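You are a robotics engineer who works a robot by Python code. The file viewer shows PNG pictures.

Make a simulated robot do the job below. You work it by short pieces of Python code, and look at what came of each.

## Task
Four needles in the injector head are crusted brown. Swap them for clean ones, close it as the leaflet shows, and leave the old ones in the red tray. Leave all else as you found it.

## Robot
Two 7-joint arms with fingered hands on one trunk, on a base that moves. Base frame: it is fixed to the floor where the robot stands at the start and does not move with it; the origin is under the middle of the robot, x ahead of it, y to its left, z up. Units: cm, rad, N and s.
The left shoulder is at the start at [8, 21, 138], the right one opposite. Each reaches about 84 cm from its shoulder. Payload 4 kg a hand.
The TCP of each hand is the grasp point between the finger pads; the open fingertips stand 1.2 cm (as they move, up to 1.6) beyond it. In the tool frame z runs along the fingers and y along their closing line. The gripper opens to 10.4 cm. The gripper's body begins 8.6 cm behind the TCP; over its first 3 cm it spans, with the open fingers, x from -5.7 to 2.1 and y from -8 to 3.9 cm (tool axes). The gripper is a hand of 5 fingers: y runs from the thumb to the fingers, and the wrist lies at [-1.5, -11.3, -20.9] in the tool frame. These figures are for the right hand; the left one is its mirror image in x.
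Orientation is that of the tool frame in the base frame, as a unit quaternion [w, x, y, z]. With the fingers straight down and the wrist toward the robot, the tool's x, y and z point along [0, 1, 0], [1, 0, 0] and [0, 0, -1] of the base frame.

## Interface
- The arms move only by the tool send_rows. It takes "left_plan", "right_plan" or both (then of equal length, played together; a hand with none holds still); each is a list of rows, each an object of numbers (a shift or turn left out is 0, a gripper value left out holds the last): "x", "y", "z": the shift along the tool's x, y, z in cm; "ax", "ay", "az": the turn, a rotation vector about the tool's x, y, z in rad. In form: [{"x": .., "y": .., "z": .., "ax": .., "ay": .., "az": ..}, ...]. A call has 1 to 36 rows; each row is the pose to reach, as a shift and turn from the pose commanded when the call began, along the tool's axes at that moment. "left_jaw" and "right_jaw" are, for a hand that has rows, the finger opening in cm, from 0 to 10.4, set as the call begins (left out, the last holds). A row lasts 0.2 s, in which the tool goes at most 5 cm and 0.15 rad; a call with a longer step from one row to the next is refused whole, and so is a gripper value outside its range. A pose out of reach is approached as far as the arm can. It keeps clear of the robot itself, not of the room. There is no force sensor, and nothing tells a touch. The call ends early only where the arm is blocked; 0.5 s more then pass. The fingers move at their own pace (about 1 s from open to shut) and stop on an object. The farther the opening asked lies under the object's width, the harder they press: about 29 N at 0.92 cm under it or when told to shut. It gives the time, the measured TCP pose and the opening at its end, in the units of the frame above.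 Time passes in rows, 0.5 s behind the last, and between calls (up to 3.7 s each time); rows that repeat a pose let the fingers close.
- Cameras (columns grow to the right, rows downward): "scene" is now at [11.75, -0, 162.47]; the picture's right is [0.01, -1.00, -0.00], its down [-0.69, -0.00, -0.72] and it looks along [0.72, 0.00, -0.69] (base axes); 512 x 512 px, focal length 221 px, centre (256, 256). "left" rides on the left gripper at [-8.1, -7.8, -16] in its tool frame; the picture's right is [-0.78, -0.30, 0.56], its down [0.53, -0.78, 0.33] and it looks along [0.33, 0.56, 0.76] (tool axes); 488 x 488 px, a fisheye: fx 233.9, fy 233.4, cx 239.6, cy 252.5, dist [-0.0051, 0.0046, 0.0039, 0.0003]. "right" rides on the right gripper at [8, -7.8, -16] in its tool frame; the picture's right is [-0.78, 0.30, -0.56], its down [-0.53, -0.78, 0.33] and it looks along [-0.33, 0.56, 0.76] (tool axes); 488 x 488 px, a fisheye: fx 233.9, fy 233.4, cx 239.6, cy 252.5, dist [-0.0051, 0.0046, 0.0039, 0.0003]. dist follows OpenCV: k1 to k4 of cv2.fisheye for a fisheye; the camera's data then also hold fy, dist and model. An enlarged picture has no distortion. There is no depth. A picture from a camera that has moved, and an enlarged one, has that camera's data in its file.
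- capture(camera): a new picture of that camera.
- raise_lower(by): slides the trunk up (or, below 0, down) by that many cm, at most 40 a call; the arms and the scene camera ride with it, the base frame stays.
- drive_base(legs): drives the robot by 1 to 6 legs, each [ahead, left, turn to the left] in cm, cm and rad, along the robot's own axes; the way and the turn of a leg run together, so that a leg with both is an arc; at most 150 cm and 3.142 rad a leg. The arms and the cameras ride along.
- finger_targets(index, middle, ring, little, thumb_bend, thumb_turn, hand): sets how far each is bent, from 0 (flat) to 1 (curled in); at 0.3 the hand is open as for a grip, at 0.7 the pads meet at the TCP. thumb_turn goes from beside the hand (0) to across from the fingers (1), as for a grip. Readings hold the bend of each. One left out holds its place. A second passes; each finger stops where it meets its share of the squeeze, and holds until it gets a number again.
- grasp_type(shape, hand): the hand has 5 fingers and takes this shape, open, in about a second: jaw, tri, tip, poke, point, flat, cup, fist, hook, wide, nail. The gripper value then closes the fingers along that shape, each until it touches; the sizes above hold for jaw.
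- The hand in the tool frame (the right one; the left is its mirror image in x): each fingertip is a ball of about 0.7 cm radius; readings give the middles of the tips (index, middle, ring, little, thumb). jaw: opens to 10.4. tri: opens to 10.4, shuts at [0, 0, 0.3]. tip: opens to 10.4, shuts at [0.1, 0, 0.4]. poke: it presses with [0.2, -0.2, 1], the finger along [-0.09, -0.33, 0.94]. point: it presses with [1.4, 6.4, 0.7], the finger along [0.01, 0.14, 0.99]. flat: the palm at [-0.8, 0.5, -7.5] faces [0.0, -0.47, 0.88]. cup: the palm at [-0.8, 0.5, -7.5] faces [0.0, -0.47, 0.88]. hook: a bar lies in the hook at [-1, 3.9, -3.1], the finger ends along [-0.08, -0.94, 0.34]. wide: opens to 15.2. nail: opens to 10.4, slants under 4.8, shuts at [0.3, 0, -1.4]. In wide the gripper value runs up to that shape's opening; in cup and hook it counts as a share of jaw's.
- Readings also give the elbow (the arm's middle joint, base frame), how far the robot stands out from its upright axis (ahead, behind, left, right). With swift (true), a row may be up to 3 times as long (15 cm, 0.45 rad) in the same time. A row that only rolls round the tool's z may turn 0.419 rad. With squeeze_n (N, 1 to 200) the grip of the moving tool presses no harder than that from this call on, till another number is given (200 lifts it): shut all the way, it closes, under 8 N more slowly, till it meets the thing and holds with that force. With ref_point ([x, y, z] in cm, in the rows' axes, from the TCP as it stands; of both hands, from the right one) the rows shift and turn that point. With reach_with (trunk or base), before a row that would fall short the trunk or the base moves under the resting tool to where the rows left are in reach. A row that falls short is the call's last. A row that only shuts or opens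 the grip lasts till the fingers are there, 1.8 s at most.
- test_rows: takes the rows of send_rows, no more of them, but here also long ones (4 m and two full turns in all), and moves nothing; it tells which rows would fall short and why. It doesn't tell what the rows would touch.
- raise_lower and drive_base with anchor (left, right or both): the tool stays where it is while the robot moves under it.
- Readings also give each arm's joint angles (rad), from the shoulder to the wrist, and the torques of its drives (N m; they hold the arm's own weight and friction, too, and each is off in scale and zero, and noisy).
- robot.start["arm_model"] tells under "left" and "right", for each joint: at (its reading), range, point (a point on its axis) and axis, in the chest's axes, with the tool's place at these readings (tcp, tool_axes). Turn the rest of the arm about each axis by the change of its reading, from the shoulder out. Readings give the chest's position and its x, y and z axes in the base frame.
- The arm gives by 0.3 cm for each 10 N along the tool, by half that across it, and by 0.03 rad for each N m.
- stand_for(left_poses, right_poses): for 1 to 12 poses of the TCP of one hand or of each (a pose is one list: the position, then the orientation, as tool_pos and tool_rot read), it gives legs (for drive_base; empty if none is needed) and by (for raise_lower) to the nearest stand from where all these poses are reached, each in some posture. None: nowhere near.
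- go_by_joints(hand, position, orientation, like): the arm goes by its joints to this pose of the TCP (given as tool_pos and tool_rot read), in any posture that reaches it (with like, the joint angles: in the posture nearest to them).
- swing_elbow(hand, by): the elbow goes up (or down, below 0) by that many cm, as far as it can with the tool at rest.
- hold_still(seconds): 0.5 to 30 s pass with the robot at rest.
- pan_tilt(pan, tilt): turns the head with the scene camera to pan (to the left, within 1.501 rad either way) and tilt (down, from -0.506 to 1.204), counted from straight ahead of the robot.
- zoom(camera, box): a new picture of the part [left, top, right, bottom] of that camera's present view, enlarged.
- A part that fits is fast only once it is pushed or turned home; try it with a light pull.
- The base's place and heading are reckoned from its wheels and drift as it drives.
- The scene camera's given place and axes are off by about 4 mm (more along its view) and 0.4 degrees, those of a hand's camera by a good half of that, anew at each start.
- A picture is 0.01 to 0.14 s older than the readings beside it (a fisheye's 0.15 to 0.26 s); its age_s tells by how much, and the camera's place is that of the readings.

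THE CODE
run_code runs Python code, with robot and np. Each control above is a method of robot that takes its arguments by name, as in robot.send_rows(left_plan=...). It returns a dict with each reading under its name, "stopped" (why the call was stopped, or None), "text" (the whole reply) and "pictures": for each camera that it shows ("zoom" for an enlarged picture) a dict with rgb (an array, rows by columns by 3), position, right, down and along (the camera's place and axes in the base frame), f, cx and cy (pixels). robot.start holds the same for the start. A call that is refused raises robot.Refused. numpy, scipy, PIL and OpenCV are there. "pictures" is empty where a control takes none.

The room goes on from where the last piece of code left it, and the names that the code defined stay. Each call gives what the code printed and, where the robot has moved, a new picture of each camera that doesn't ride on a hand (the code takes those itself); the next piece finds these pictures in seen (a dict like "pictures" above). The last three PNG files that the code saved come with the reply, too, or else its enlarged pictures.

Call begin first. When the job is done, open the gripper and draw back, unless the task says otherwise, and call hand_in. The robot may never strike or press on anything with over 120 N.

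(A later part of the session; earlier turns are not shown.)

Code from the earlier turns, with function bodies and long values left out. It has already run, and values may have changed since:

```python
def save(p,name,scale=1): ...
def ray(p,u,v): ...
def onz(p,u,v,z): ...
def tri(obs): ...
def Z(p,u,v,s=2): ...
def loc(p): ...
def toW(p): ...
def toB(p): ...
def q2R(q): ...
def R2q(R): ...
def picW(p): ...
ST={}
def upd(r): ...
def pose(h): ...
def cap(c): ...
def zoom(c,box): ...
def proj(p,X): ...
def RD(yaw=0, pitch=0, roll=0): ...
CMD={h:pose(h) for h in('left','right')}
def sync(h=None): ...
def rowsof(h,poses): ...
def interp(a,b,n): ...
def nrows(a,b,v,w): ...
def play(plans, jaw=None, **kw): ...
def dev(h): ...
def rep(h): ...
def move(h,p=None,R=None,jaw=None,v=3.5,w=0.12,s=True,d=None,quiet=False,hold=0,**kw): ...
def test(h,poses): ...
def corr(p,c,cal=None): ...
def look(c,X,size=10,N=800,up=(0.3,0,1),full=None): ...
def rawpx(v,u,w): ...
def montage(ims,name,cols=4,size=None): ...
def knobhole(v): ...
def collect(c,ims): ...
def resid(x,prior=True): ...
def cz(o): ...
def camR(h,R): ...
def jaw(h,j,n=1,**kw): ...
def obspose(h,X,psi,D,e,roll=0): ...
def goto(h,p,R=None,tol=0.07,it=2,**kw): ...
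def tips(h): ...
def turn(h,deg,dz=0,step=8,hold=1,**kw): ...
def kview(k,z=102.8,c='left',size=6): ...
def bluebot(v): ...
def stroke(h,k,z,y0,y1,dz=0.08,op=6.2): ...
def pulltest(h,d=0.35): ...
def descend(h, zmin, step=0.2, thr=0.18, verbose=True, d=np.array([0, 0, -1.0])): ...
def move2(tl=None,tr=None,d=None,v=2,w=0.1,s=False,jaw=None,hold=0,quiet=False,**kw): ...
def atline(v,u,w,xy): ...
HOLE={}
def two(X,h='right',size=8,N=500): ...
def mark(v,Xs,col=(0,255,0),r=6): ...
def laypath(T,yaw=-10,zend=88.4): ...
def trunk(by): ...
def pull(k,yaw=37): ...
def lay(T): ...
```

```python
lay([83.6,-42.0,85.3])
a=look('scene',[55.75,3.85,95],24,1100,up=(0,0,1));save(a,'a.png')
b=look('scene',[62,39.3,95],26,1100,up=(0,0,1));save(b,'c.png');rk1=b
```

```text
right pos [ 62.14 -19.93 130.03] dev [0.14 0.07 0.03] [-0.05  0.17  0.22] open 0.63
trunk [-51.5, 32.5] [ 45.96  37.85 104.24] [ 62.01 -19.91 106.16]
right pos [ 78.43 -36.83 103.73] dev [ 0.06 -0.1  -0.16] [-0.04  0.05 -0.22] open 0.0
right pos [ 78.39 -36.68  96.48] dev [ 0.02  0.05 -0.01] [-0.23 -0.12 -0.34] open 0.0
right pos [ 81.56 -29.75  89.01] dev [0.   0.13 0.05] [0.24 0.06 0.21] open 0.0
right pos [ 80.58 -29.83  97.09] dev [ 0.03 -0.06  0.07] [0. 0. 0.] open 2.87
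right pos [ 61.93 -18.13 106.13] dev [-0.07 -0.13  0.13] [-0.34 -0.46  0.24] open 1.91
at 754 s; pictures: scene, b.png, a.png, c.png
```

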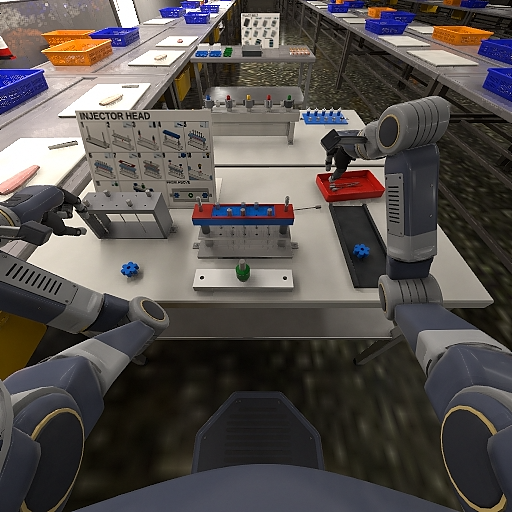

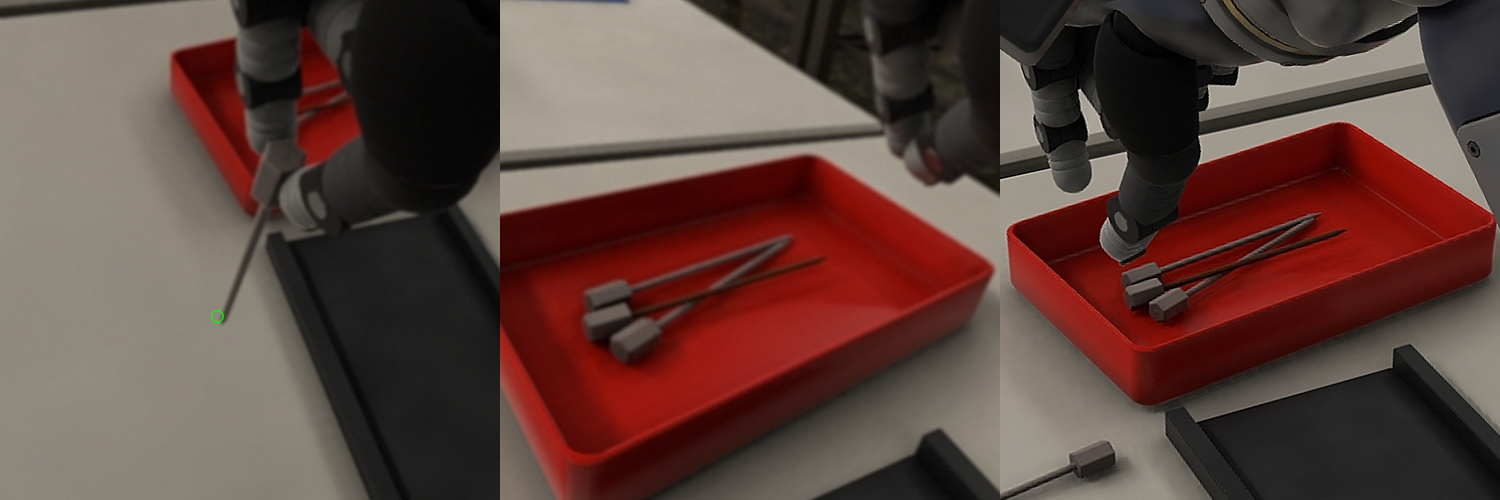

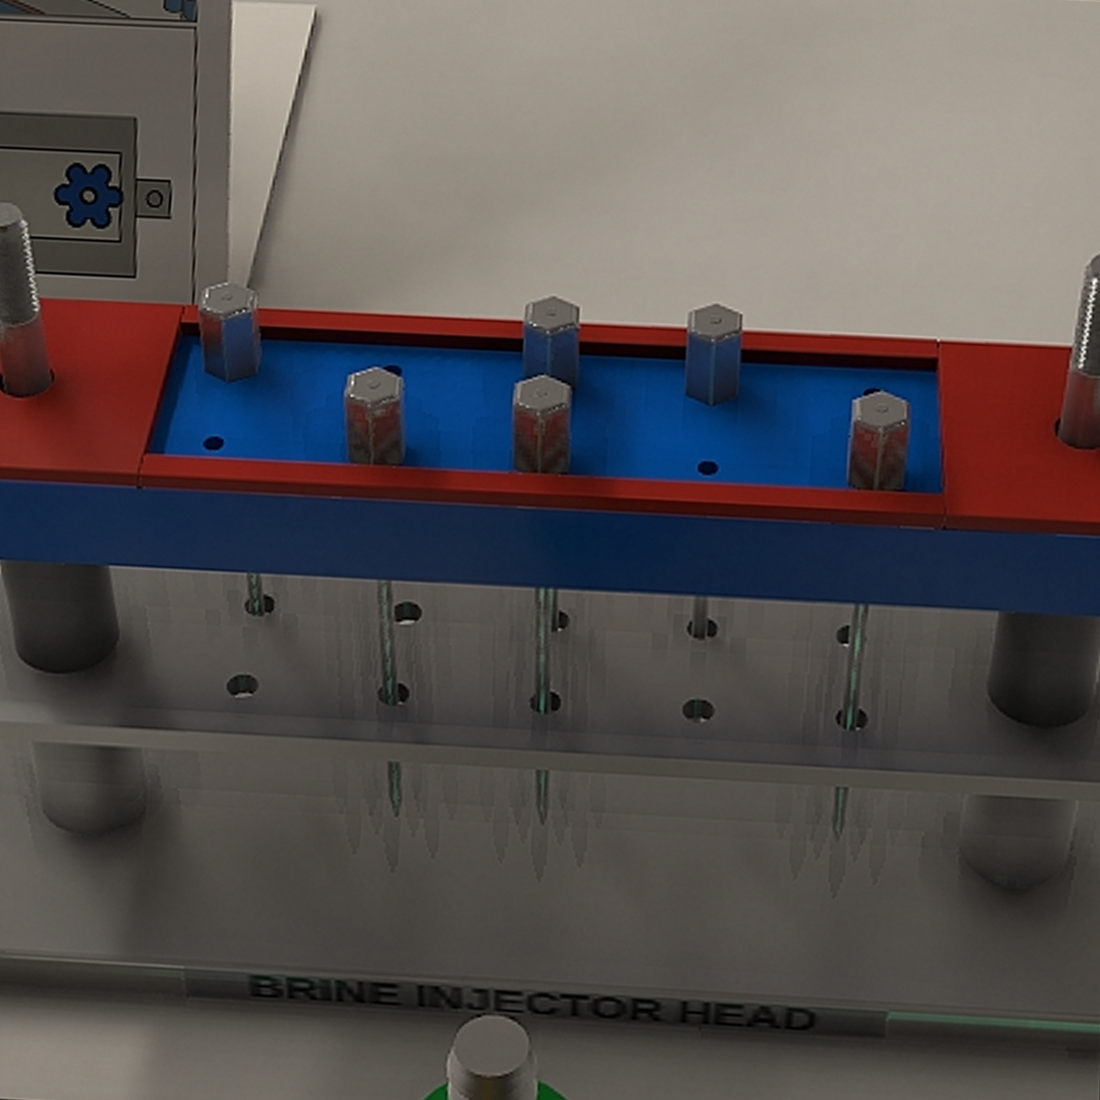

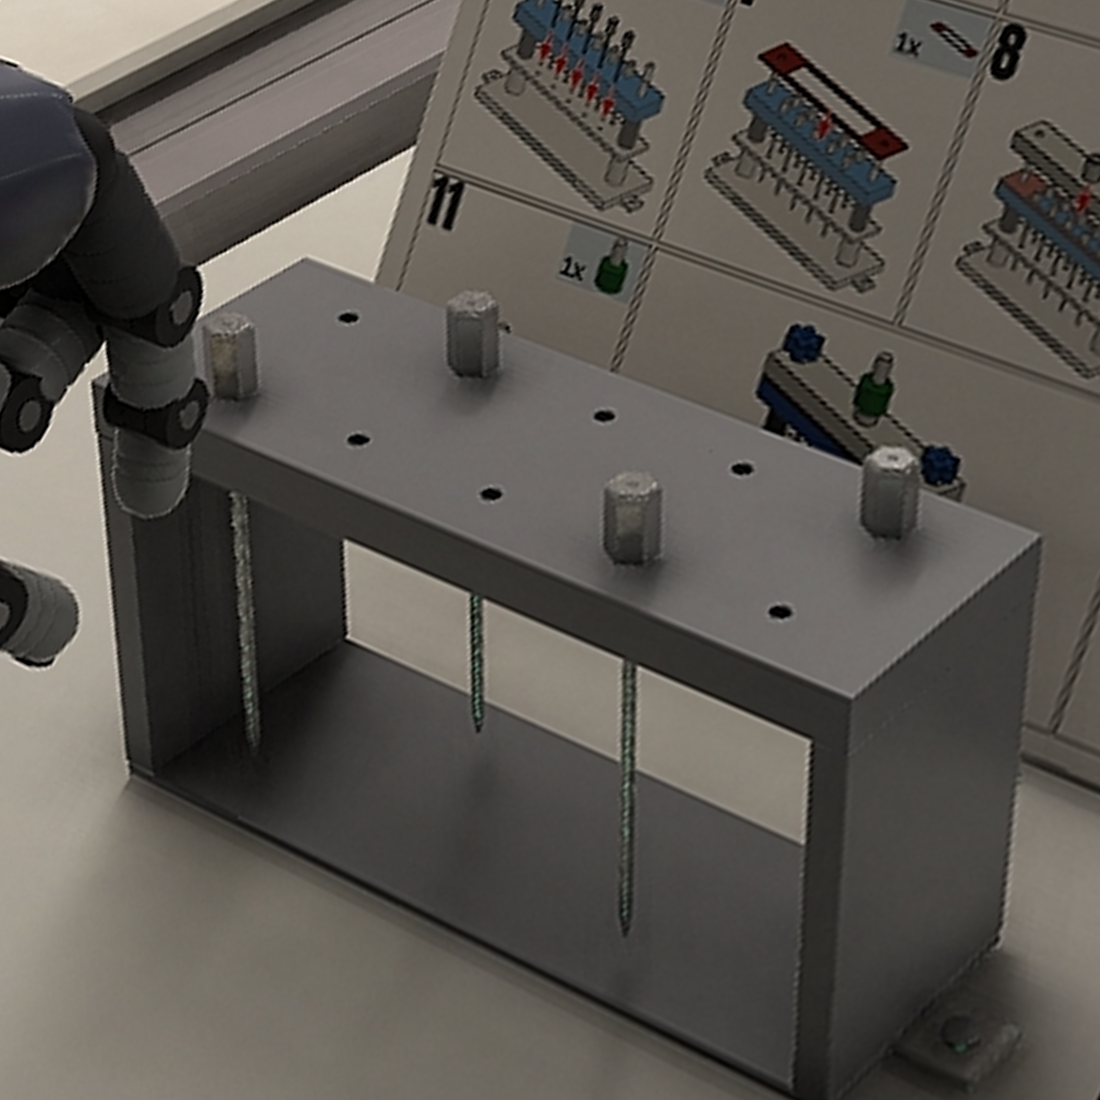

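```python
move('right',[68,-19,99],RD(0,0))
a=look('scene',[71,-15,85.5],20,750,up=(0,0,1));b=look('right',[71,-15,85.5],20,750)
montage([a,b],'a.png')
```

```text
right pos [ 67.91 -19.1   98.7 ] dev [-0.09 -0.1  -0.3 ] [ 0.21  0.15 -0.19] open 1.91
at 756 s; pictures: scene, a.png
```

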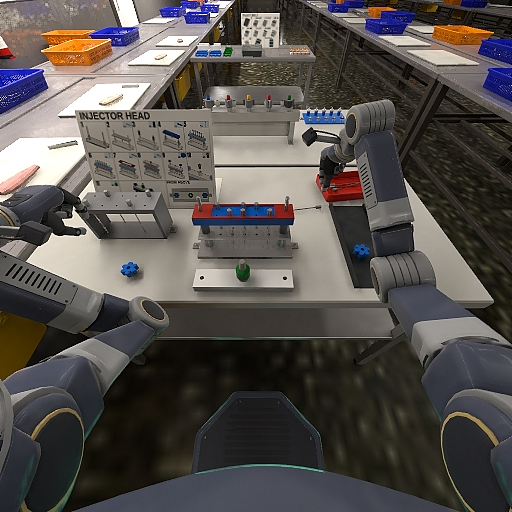

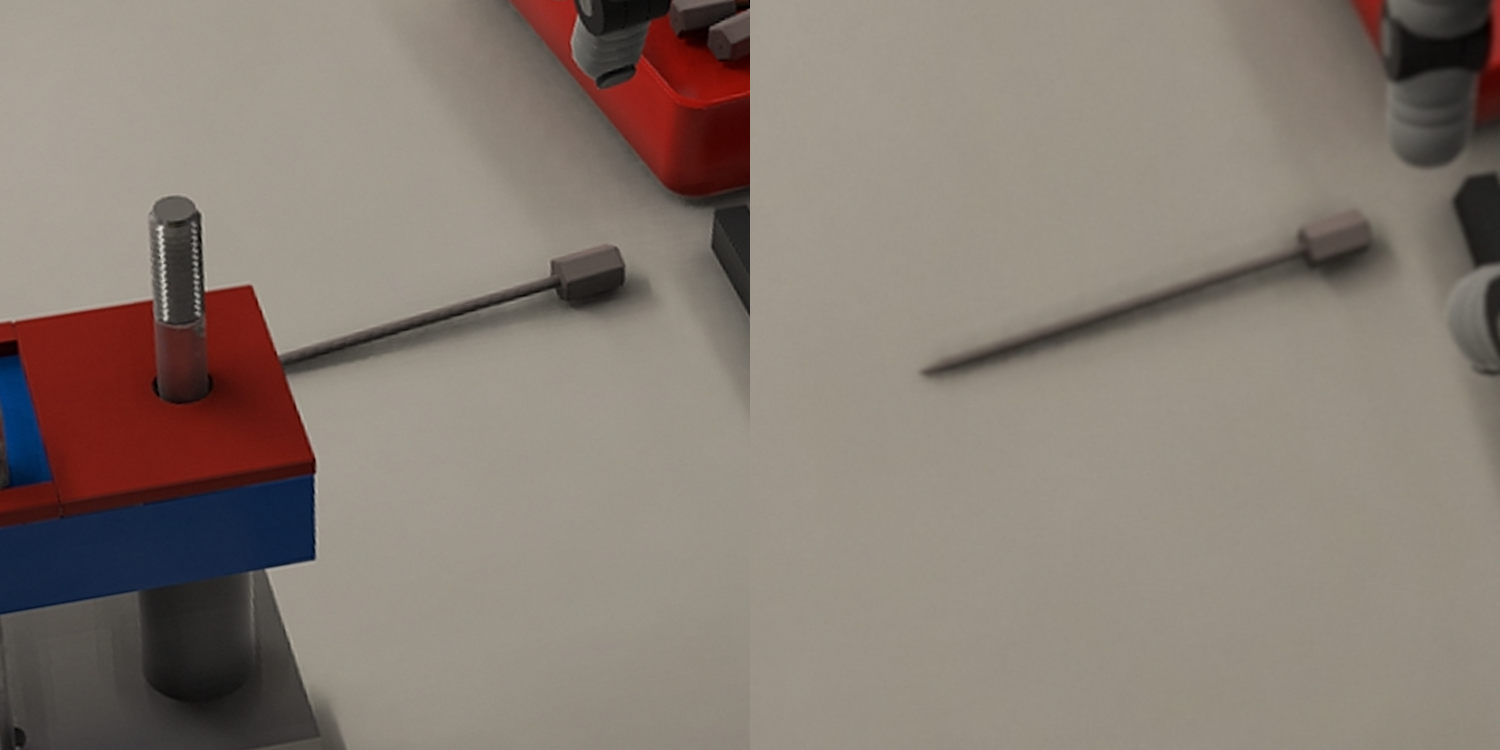

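```python
print(tri([(a,589,272),(b,585,238)]));hb=onz(b,585,238,85.6);tp=onz(b,171,373,85.1);print(hb,onz(a,589,272,85.6),tp)
dn=(tp-hb)[:2];dn/=np.linalg.norm(dn);yw=np.degrees(np.arctan2(-dn[0],dn[1]));print(yw)
upd(robot.grasp_type(shape='nail',hand='right'));sync();jaw('right',2.5,5);print(tips('right').ravel())
G=np.r_[hb[:2]+dn*0.15,0]
Rg=RD(yw)
Pg=G-Rg@np.array([0.22,0,0])
move('right',[Pg[0],Pg[1],92],Rg)
goto('right',[Pg[0],Pg[1],85.6],Rg,v=1.2)
print(toW(ST['right_elbow']))
a=look('scene',hb+[0,0,1],12,700,up=(0,0,1));b=look('right',hb+[0,0,1],12,700)
montage([a,b],'a.png')
```

```text
(array([ 74.  , -21.87,  85.35]), [0.08, 0.08])
[ 73.88 -21.7   85.6 ] [ 73.72 -21.85  85.6 ] [72.21 -9.71 85.1 ]
7.944081059854544
[ 0.32  1.99 -1.4  -0.86 -0.38 -4.66  0.36 -1.99 -1.47]
right pos [ 73.86 -21.79  92.05] dev [-0.03 -0.02  0.05] [0.14 0.31 0.08] open 2.58
right pos [ 73.83 -21.68  85.63] dev [-0.05  0.08  0.03] [-0.47  0.34 -0.02] open 2.58
[ 33.46 -26.39  99.85]
at 763 s; pictures: scene, a.png
```

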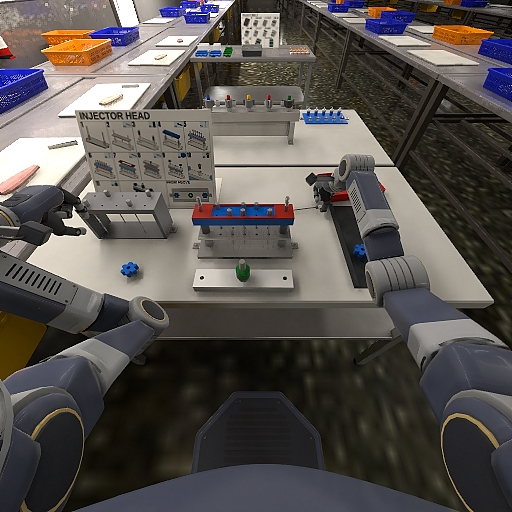

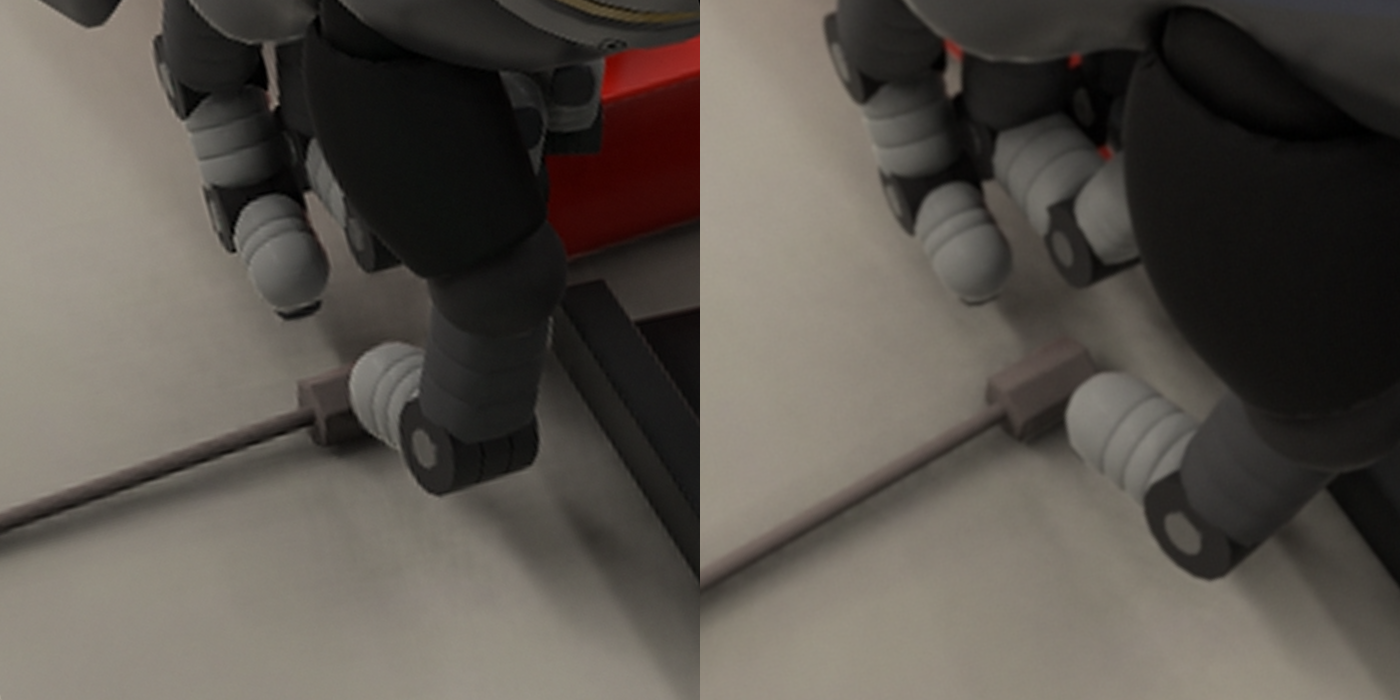

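```python
Rg=RD(yw,0,-9)
C=np.r_[hb[:2]+dn*0.1-[0.05,0.05],86.9]
off=np.array([0.3,0,-1.44])
goto('right',C-Rg@off,Rg,v=1)
z0=CMD['right'][0][2]
print(descend('right',z0-1.25,step=0.25,thr=0.25));print(tips('right').ravel(),(pose('right')[0]+pose('right')[1]@off))
ims=[look('right',hb+[0,0,0.5],9,500)]
jaw('right',0,9,squeeze_n=6);print(tips('right').ravel(),ST['right_opening'])
ims+=[look('right',hb+[0,0,0.5],9,500)]
move('right',d=[0,0,3],s=False,v=0.6,hold=1);print(tips('right').ravel(),ST['right_opening'])
ims+=[look('scene',hb+[0,4,2],18,500,up=(0,0,1))]
montage(ims,'a.png')
```

```text
right pos [ 73.82 -22.    85.47] dev [-0.07  0.16 -0.05] [ 0.23  0.13 -0.1 ] open 2.58
[(85.27, 85.25, 0.03), (85.02, 85.07, 0.1), (84.77, 84.76, 0.04), (84.52, 84.49, 0.02), (84.27, 84.39, 0.17)]
False
[ 0.3   1.97 -1.4  -0.86 -0.38 -4.66  0.36 -1.99 -1.47] [ 73.86 -21.76  85.77]
[ 0.38  1.02 -1.38 -0.88 -0.26 -5.5   0.18 -1.3  -1.48] 0.87
right pos [ 73.79 -22.13  87.27] dev [-0.09  0.03 -0.  ] [0.18 0.04 0.07] open 0.55
[ 0.27  0.83 -1.33 -0.75 -0.43 -5.28  0.23 -1.33 -1.49] 0.55
at 772 s; pictures: scene, a.png
```

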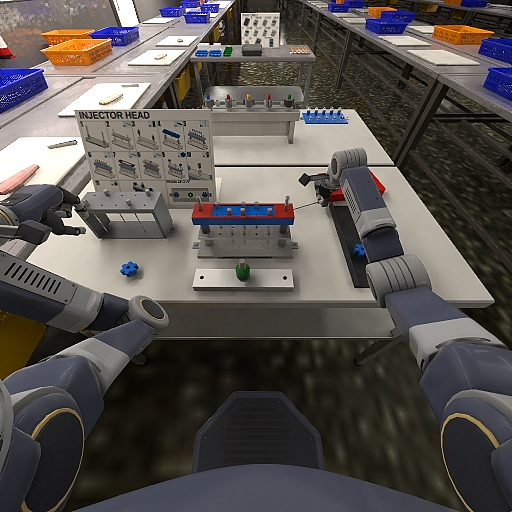

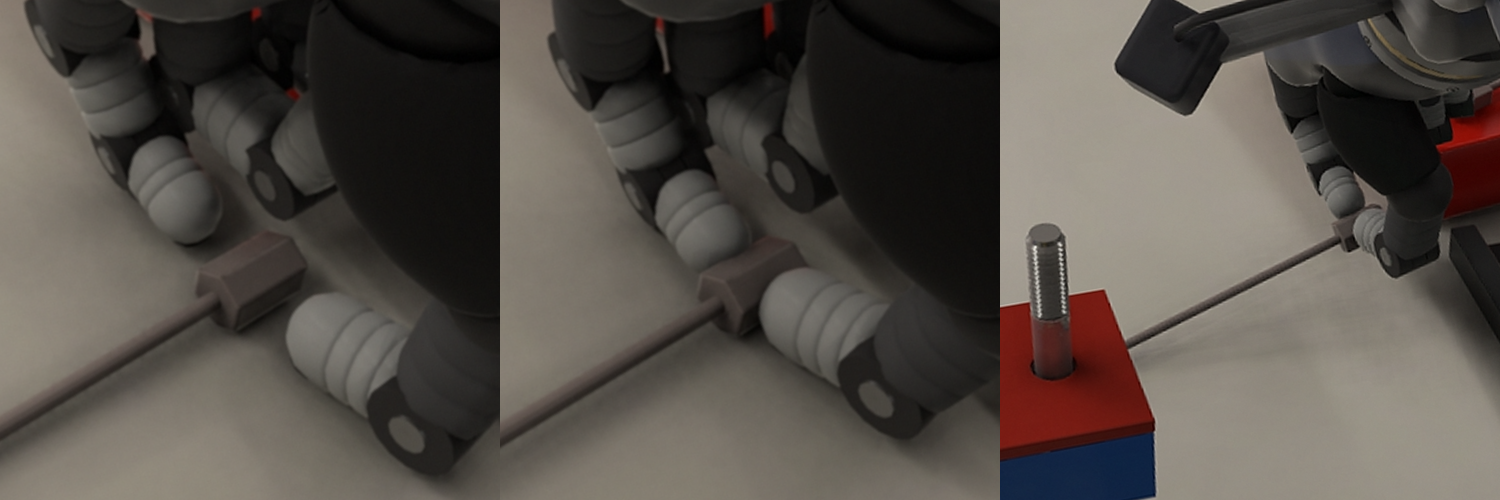

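```python
move('right',d=[0,0,5],s=False,v=0.8,hold=1);print(tips('right').ravel(),ST['right_opening'])
p,R=pose('right');c=p+R@off+R[:,0]*5
a=look('scene',c,20,700,up=(0,0,1));b=look('right',c,20,700)
montage([a,b],'a.png')
Rl=RD(-8,28,0)
print(test('right',[(np.array([80,-36,94]),Rl),(np.array([83.3,-39,88.6]),Rl)]))
```

```text
right pos [ 73.73 -22.28  92.3 ] dev [-0.16 -0.12  0.03] [ 0.24 -0.12  0.02] open 0.55
[ 0.27  0.83 -1.33 -0.75 -0.43 -5.28  0.23 -1.33 -1.49] 0.55
every row is in reach
right fingertips at the last pose, as now bent (base frame): [[120.3, -50.8, 90.2], [117.2, -49.6, 93.2], [115.7, -50.6, 93.7], [114.7, -51.1, 94.2], [118.8, -49.5, 89.3]]
at 774 s; pictures: scene, a.png
```

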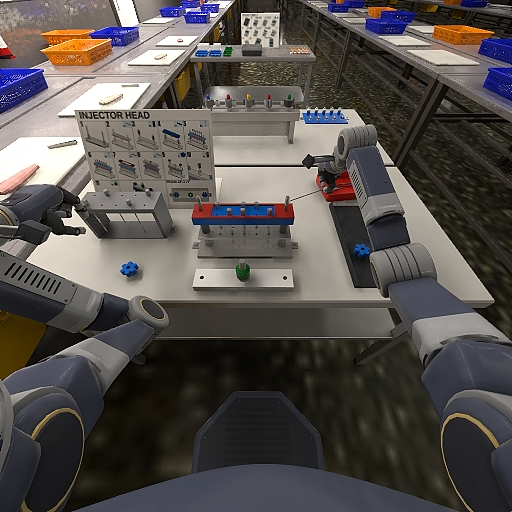

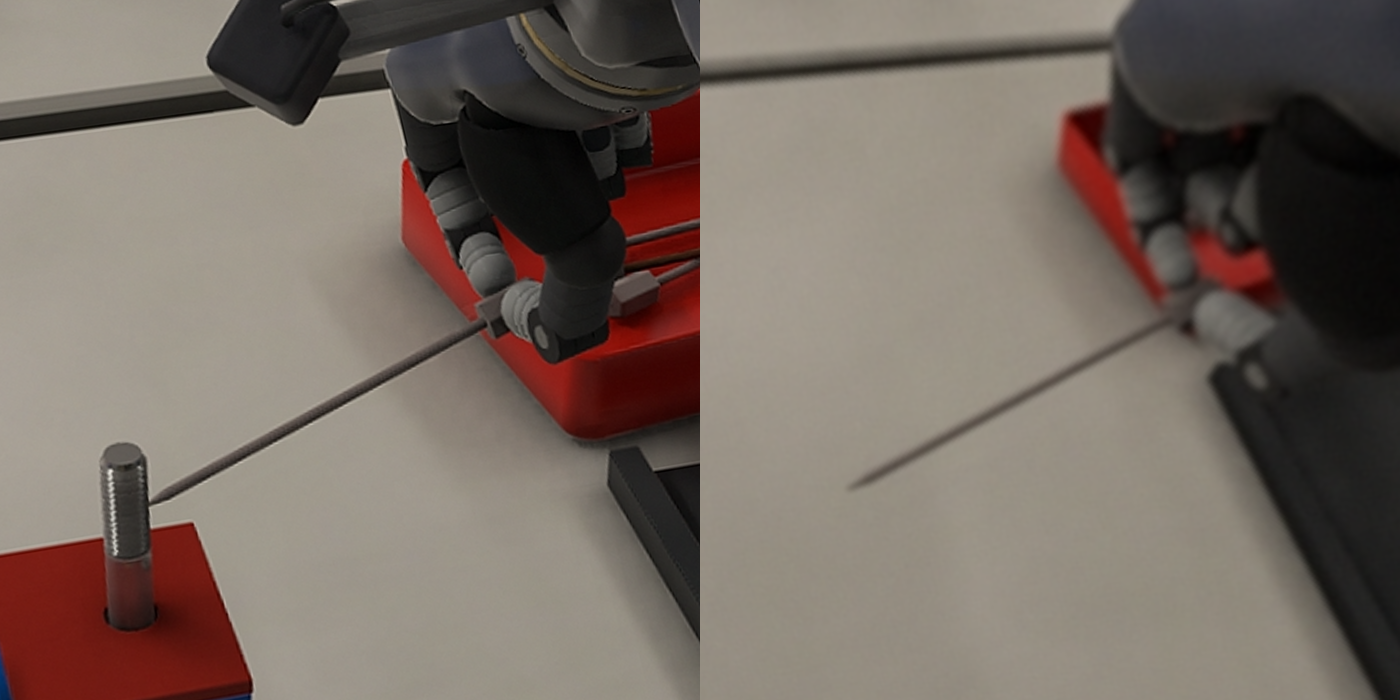

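```python
T,e=tri([(a,148,504),(b,148,490)]);p,R=pose('right');tl=R.T@(T-p);print(T,e,tl)
Rl=RD(-8,26,-12)
P1=np.array([83.0,-39.5,88.4]);print('tip',P1+Rl@tl,'hub',P1+Rl@off)
print(test('right',[(P1+[0,0,6],Rl),(P1,Rl)]))
move('right',P1+[0,0,6.5],Rl,v=1.5,w=0.06);print(ST['right_opening'])
ims=[look('right',[83,-33,90],20,600)]
if ST['right_opening']>0.2:
    move('right',P1,Rl,v=1.0)
    ims+=[look('right',[83,-33,88],20,600)]
montage(ims,'a.png')
```

```text
[ 71.72 -10.55  89.61] [0.04, 0.04] [12.17 -0.37  0.85]
tip [ 84.67 -27.91  84.97] hub [ 82.45 -38.86  89.6 ]
every row is in reach
right fingertips at the last pose, as now bent (base frame): [[120.0, -50.9, 89.8], [117.5, -49.2, 93.1], [116.1, -50.1, 94.0], [115.2, -50.6, 94.7], [118.3, -49.6, 89.1]]
right pos [ 83.07 -39.47  94.84] dev [ 0.07  0.03 -0.06] [-0.06  0.01  0.04] open 0.56
0.56
right pos [ 83.02 -39.26  88.84] dev [0.02 0.24 0.44] [-0.07  0.03  0.14] open 0.56
at 780 s; pictures: scene, a.png
```

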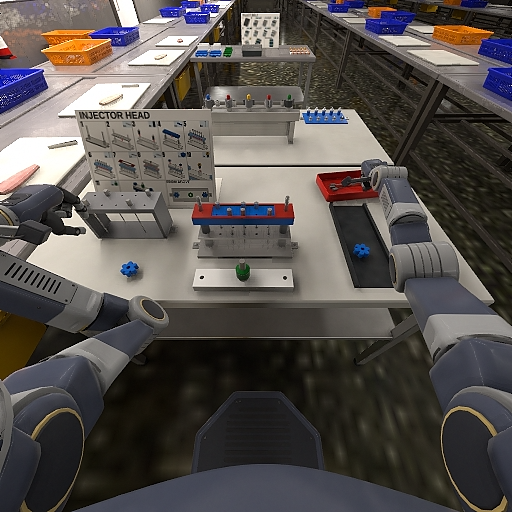

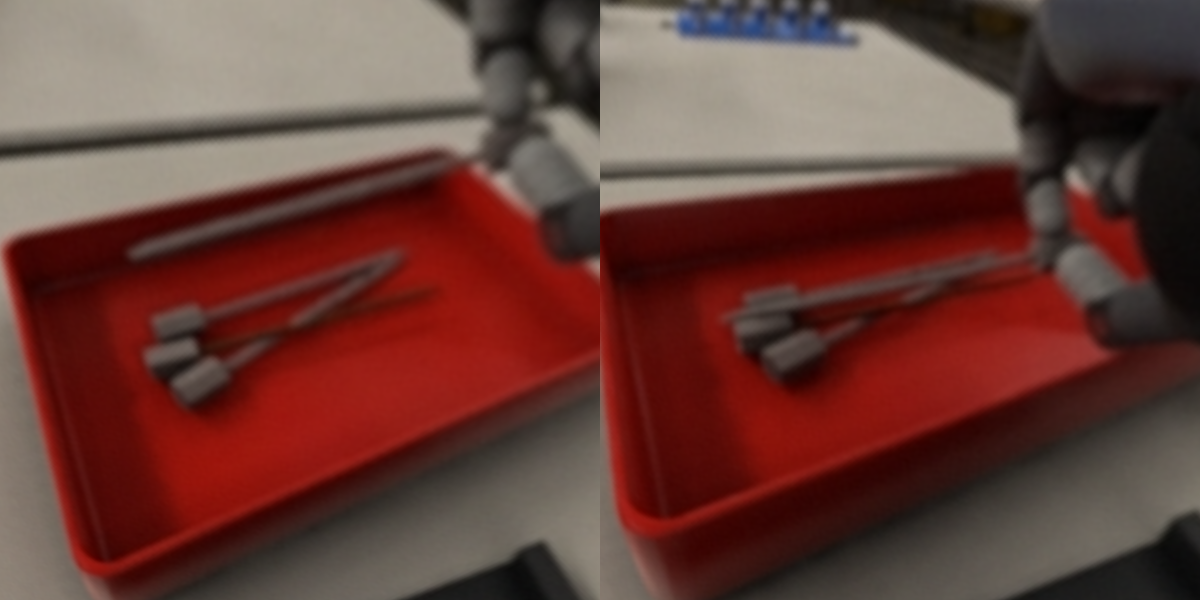

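```python
move('right',d=[0.3,0,0.9],s=False,v=0.5)
jaw('right',2.2,5)
move('right',d=[0,0,8],v=1.5)
move('right',[58,-14,108],RD(8,15))
a=look('scene',[85,-35,87],26,900,up=(0,0,1));save(a,'a.png')
for nm,uv in dict(BL=(90.21,-23.58),BR=(93.2,-44.7),FR=(80.03,-46.81),FL=(76.73,-25.44)).items(): print(nm,proj(a,[*uv,88.5]))
```

```text
right pos [ 83.09 -39.39  89.17] dev [-0.21  0.11 -0.13] [-0.02 -0.   -0.1 ] open 0.62
right pos [ 83.11 -39.42  97.4 ] dev [-0.13 -0.1  -0.14] [ 0.07 -0.07  0.08] open 2.35
right pos [ 57.87 -13.93 107.97] dev [-0.13  0.07 -0.03] [-0.1  -0.04 -0.14] open 2.35
BL [ 10.67 408.64]
BR [614.61 218.83]
FR [893.76 394.14]
FL [252.34 633.7 ]
at 787 s; pictures: scene, a.png
```

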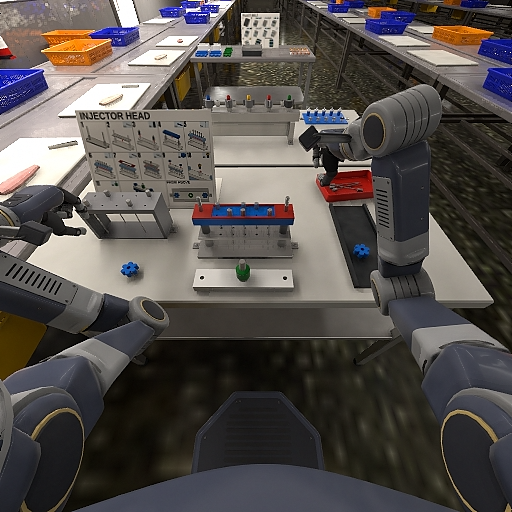

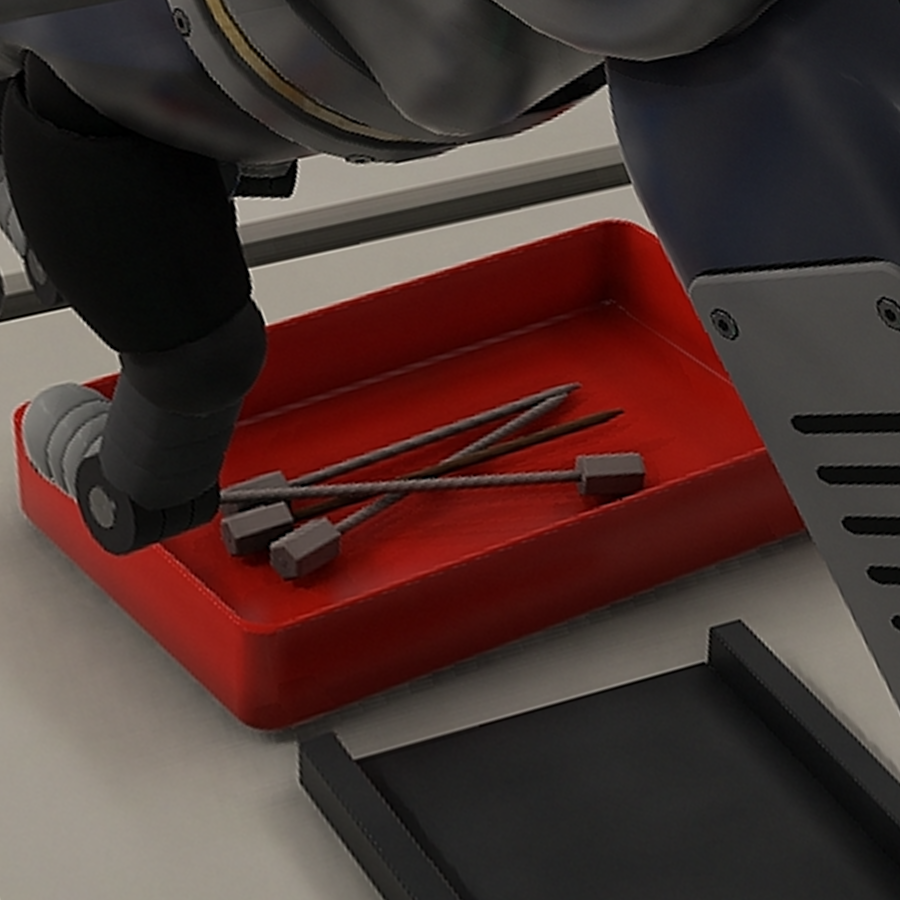

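```python
trunk(18)
upd(robot.grasp_type(shape='tip',hand='right'));sync();jaw('right',2.0,2)
move('right',[48,-20,112],RD(20,25))
upd(robot.grasp_type(shape='tri',hand='left'));sync();jaw('left',2.8,4);print(tips('left'))
move('left',[60,44,110],RD(-20,0))
print(toW(ST['left_elbow']))
a=look('left',[62.8,39.3,98],22,1100);save(a,'a.png');rk2=a
for y in (47.4,43.4,35.4,31.35): print(proj(a,[60.6,y,98.8]),proj(a,[65,y,98.8]))
```

```text
trunk [-69.5, 14.5] [ 45.98  37.87 122.05] [ 57.91 -13.94 125.9 ]
right pos [ 47.96 -19.72 111.89] dev [-0.04  0.28 -0.11] [0.07 0.05 0.23] open 2.11
[[-0.76  2.07  0.39]
 [ 0.88  2.05  0.43]
 [ 0.03 -2.24  0.26]]
left pos [ 60.01  43.87 109.9 ] dev [ 0.01 -0.13 -0.1 ] [ 0.25 -0.05  0.07] open 2.83
[ 31.    30.59 116.28]
[120.64 628.78] [151.32 426.23]
[330.33 633.1 ] [348.7  429.84]
[752.68 641.79] [746.11 437.12]
[968.02 646.22] [948.65 440.82]
at 800 s; pictures: scene, a.png
```

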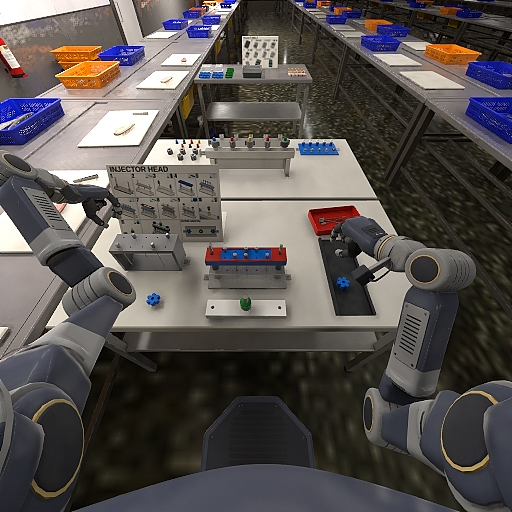

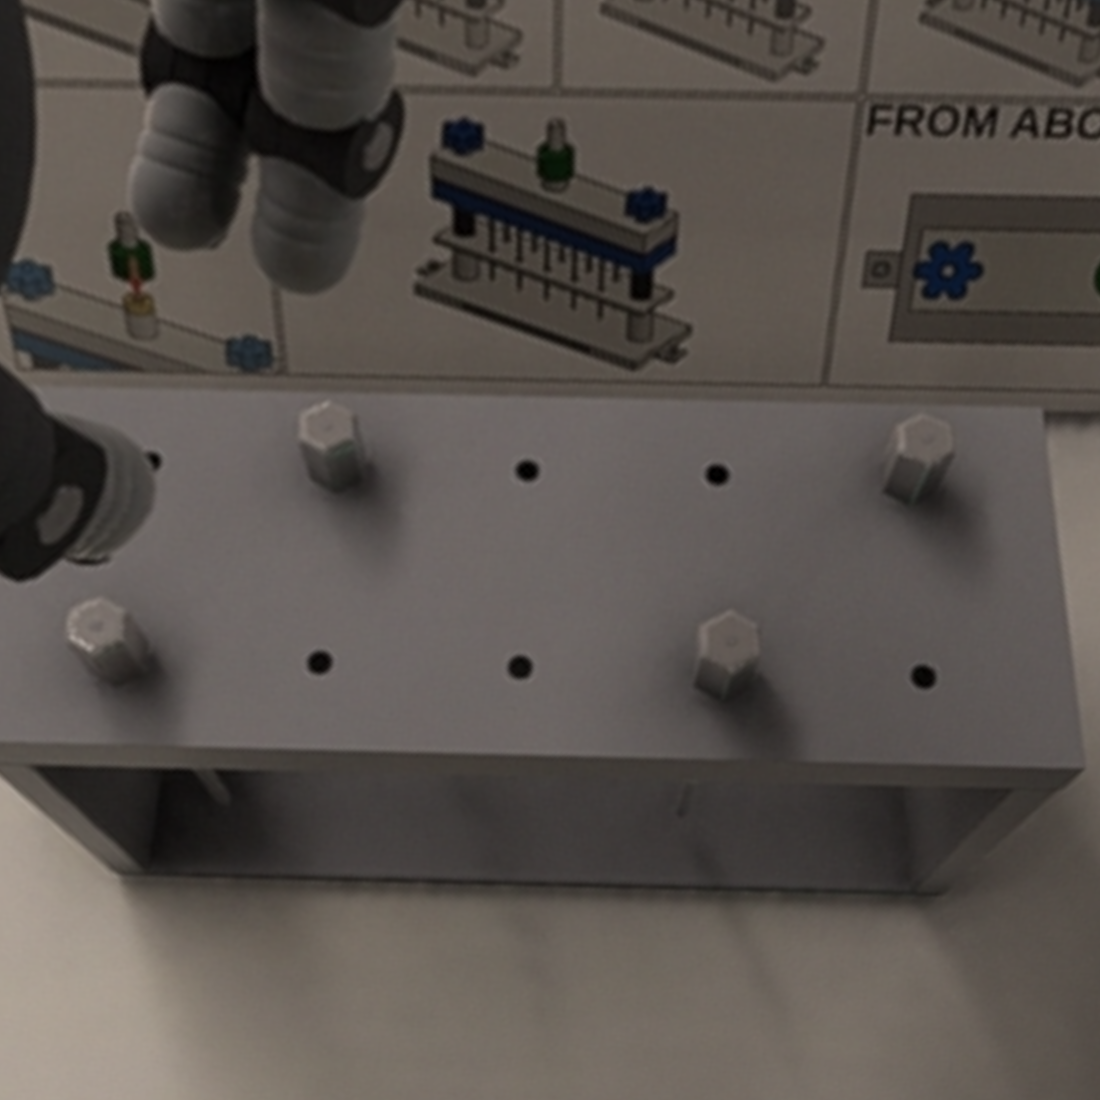

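```python
RK={}
for k,(u1,u2) in dict(R1=((229,322),(97,625)),R2=((472,299),(327,426)),R3=((633,482),(731,640)),R4=((893,457),(926,439))).items():
    P,e=tri([(rk1,*u1),(rk2,*u2)]);RK[k]=P;print(k,P,e)
for u1,u2 in [((358,439),(319,662)),((491,494),(520,667)),((780,611),(924,677)),((604,415),(527,470)),((742,468),(717,474))]: print(tri([(rk1,*u1),(rk2,*u2)]))
print(atline(rk1,625,936,RK['R3']))
def over(k,yaw=-30):
    R=RD(yaw);P=RK[k].copy();P[2]=np.mean([RK[j][2] for j in RK])
    g=P-R@np.array([0,0.05,0])+[0,0,-0.3]
    return g,R
g,R=over('R3');print(g)
move('left',g+[0,0,8],R,jaw=2.6);goto('left',g+[0,0,2.2],R,v=2);goto('left',g,R,v=0.7);print(tips('left').ravel())
ims=[look('left',RK['R3'],7,600),look('scene',RK['R3'],7,600,up=(0,0,1))];montage(ims,'a.png')
```

```text
R1 [60.61 47.86 98.89] [0.03, 0.03]
R2 [64.96 43.84 98.95] [0.04, 0.04]
R3 [60.55 35.85 98.92] [0.04, 0.04]
R4 [64.95 31.84 98.89] [0.03, 0.03]
(array([60.63, 43.9 , 97.05]), [0.04, 0.04])
(array([60.6 , 39.88, 97.05]), [0.05, 0.05])
(array([60.55, 31.85, 97.11]), [0.04, 0.04])
(array([65.01, 39.87, 97.09]), [0.05, 0.05])
(array([64.99, 35.86, 97.1 ]), [0.05, 0.05])
(array([60.52, 35.88, 85.88]), 0.04547372589092316)
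[60.51 35.87 98.61]
left pos [ 60.51  35.9  106.76] dev [0.   0.03 0.15] [ 0.32  0.17 -0.05] open 2.78
left pos [ 60.4   35.94 100.8 ] dev [-0.11  0.07 -0.01] [ 0.08 -0.08  0.06] open 2.78
left pos [60.58 35.95 98.61] dev [ 0.08  0.08 -0.  ] [ 0.08 -0.08  0.06] open 2.78
[-0.84  1.98  0.29  0.96  1.95  0.39  0.05 -2.14  0.33]
at 806 s; pictures: scene, a.png
```

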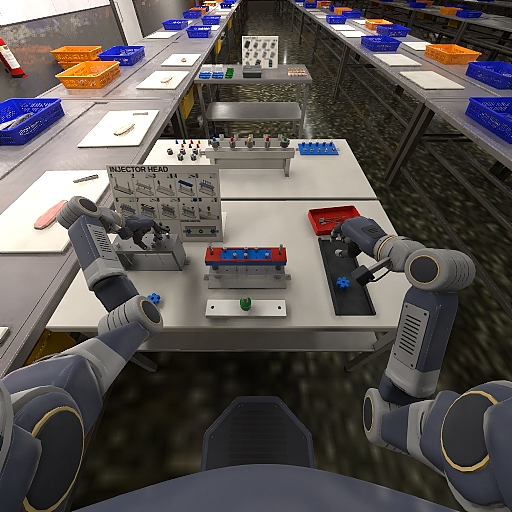

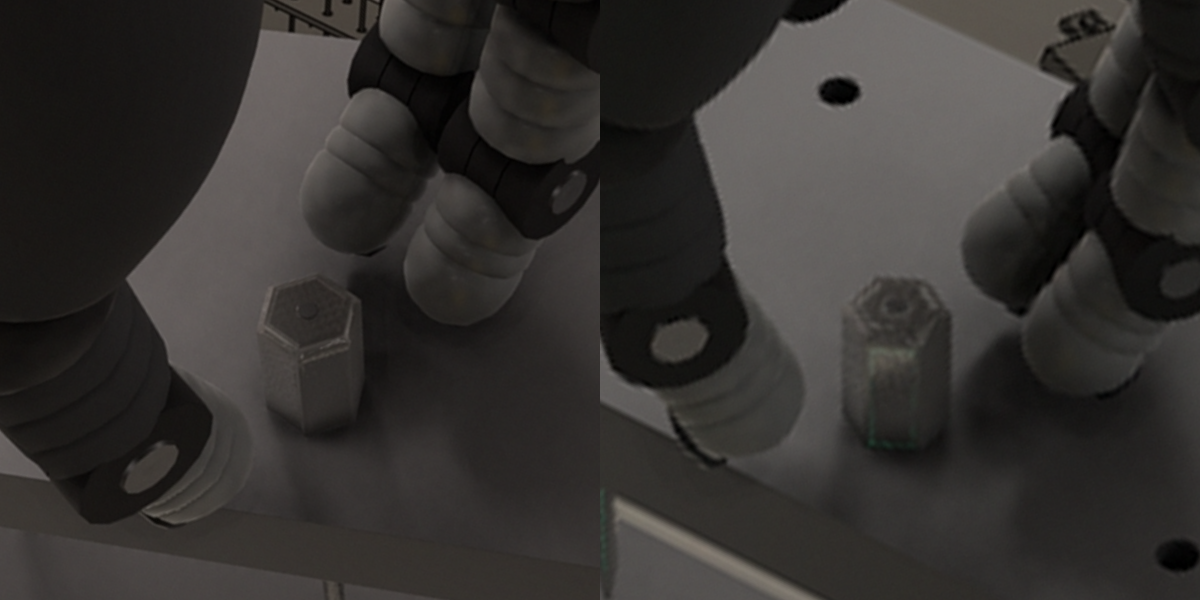

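```python
jaw('left',0,10,squeeze_n=6);print(tips('left').ravel(),ST['left_opening'])
ims=[look('left',RK['R3'],7,500),look('scene',RK['R3']+[0,0,-5],16,500,up=(0,0,1))]
move('left',d=[0,0,3],s=False,v=0.5,hold=1);print(tips('left').ravel(),ST['left_opening'])
ims+=[look('left',RK['R3']+[0,0,3],7,500),look('scene',RK['R3']+[0,0,-3],16,500,up=(0,0,1))]
for i in range(2):
    upd(robot.hold_still(seconds=4));print(tips('left').ravel(),ST['left_opening'])
ims+=[look('left',RK['R3']+[0,0,3],7,500),look('scene',RK['R3']+[0,0,-3],16,500,up=(0,0,1))]
montage(ims[::2]+ims[1::2],'a.png',3)
```

```text
[-0.88  0.93  0.37  0.95  0.83  0.39 -0.08 -1.06  0.24] 0.46
left pos [ 60.55  35.78 101.59] dev [ 0.05 -0.09 -0.02] [ 0.   -0.16 -0.05] open 0.45
[-0.88  0.93  0.37  0.95  0.83  0.39 -0.08 -1.06  0.24] 0.45
[-0.91  1.    0.38  0.8   0.95  0.44 -0.08 -1.06  0.24] 0.31
[-0.74  1.01  0.35  0.75  0.74  0.37 -0.17 -1.09  0.23] 0.69
at 819 s; pictures: scene, a.png
```

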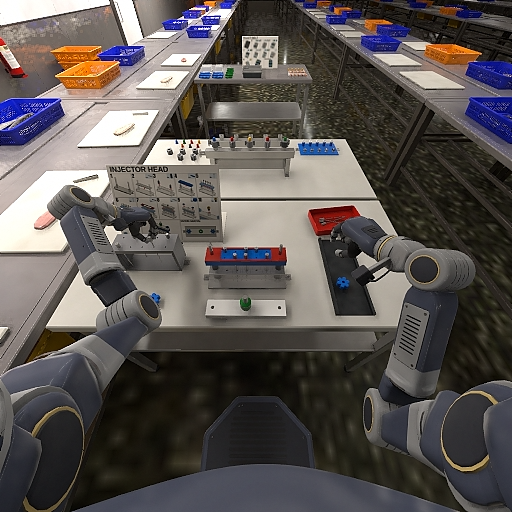

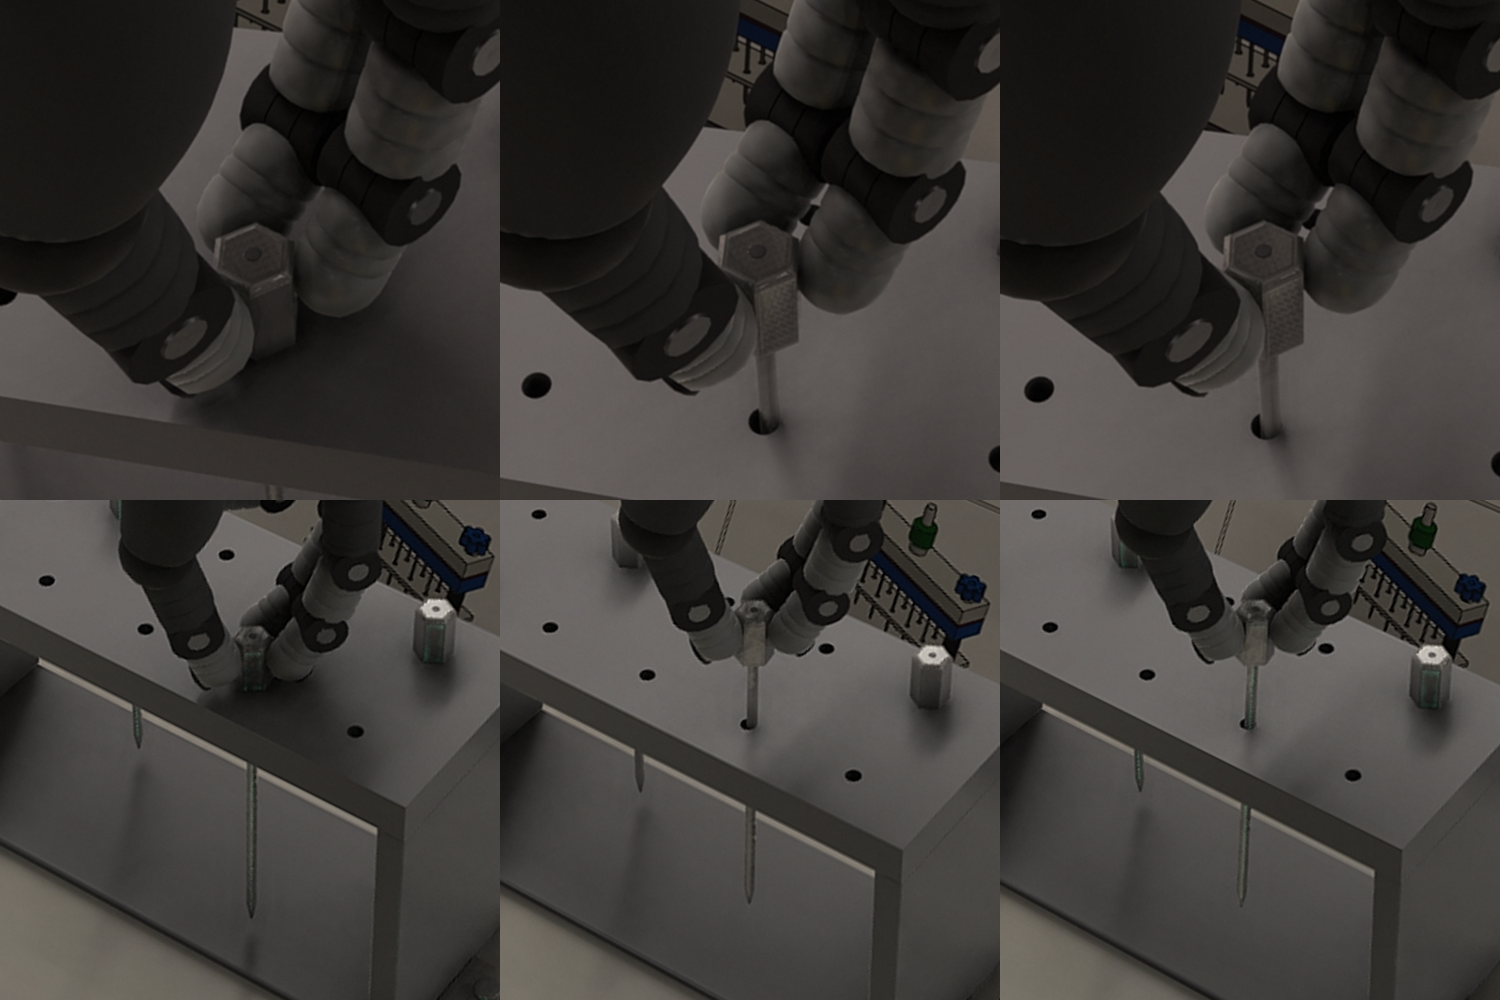

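```python
p,R=obspose('right',[55.75,3.85,103],68,39,8);print(p)
move('right',p,R);print(ST['right_joint angles'],toW(ST['right_elbow']))
CMD['left']=(g+[0,0,3],RD(-30))
move('left',d=[0,0,9.3],s=False,v=0.8,hold=1);print(tips('left').ravel(),ST['left_opening'])
move('left',d=[0,0,7.5],s=False,v=2)
k='B2'
move('left',[*HOLE[k],118.4],RD(-30),v=2.5)
goto('left',[*HOLE[k],114.2],RD(-30),v=1.5);print(tips('left').ravel(),ST['left_opening'])
def nviews(size=16,N=750):
    p,R=pose('left');c=p+R[:,2]*6.5
    return [look('left',c,size*0.6,N),look('right',c,size,N,up=(0,0,1))]
nv=nviews();montage(nv,'a.png')
```

```text
[ 54.64 -20.25 100.34]
right pos [ 54.73 -20.59 100.39] dev [ 0.09 -0.34  0.05] [-0.14 -0.17  0.25] open 2.11
[0.641, 0.616, -0.323, 1.052, 1.477, -1.573, -1.506] [ 19.76 -30.76 106.4 ]
left pos [ 60.47  35.91 110.85] dev [-0.04  0.04 -0.06] [ 0.17 -0.16  0.06] open 0.45
[-0.91  0.97  0.38  0.75  0.74  0.37  0.04 -1.1   0.31] 0.45
left pos [ 60.52  35.73 118.26] dev [ 0.02 -0.14 -0.15] [ 0.25 -0.07 -0.05] open 0.42
left pos [ 56.96   7.39 118.6 ] dev [-0.11  0.14  0.2 ] [-0.33  0.31  0.06] open 0.44
left pos [ 57.08   7.19 114.14] dev [ 0.01 -0.06 -0.06] [ 0.   -0.   -0.42] open 0.44
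[-0.85  0.97  0.47  0.88  0.66  0.35  0.02 -1.15  0.28] 0.44
at 831 s; pictures: scene, a.png
```

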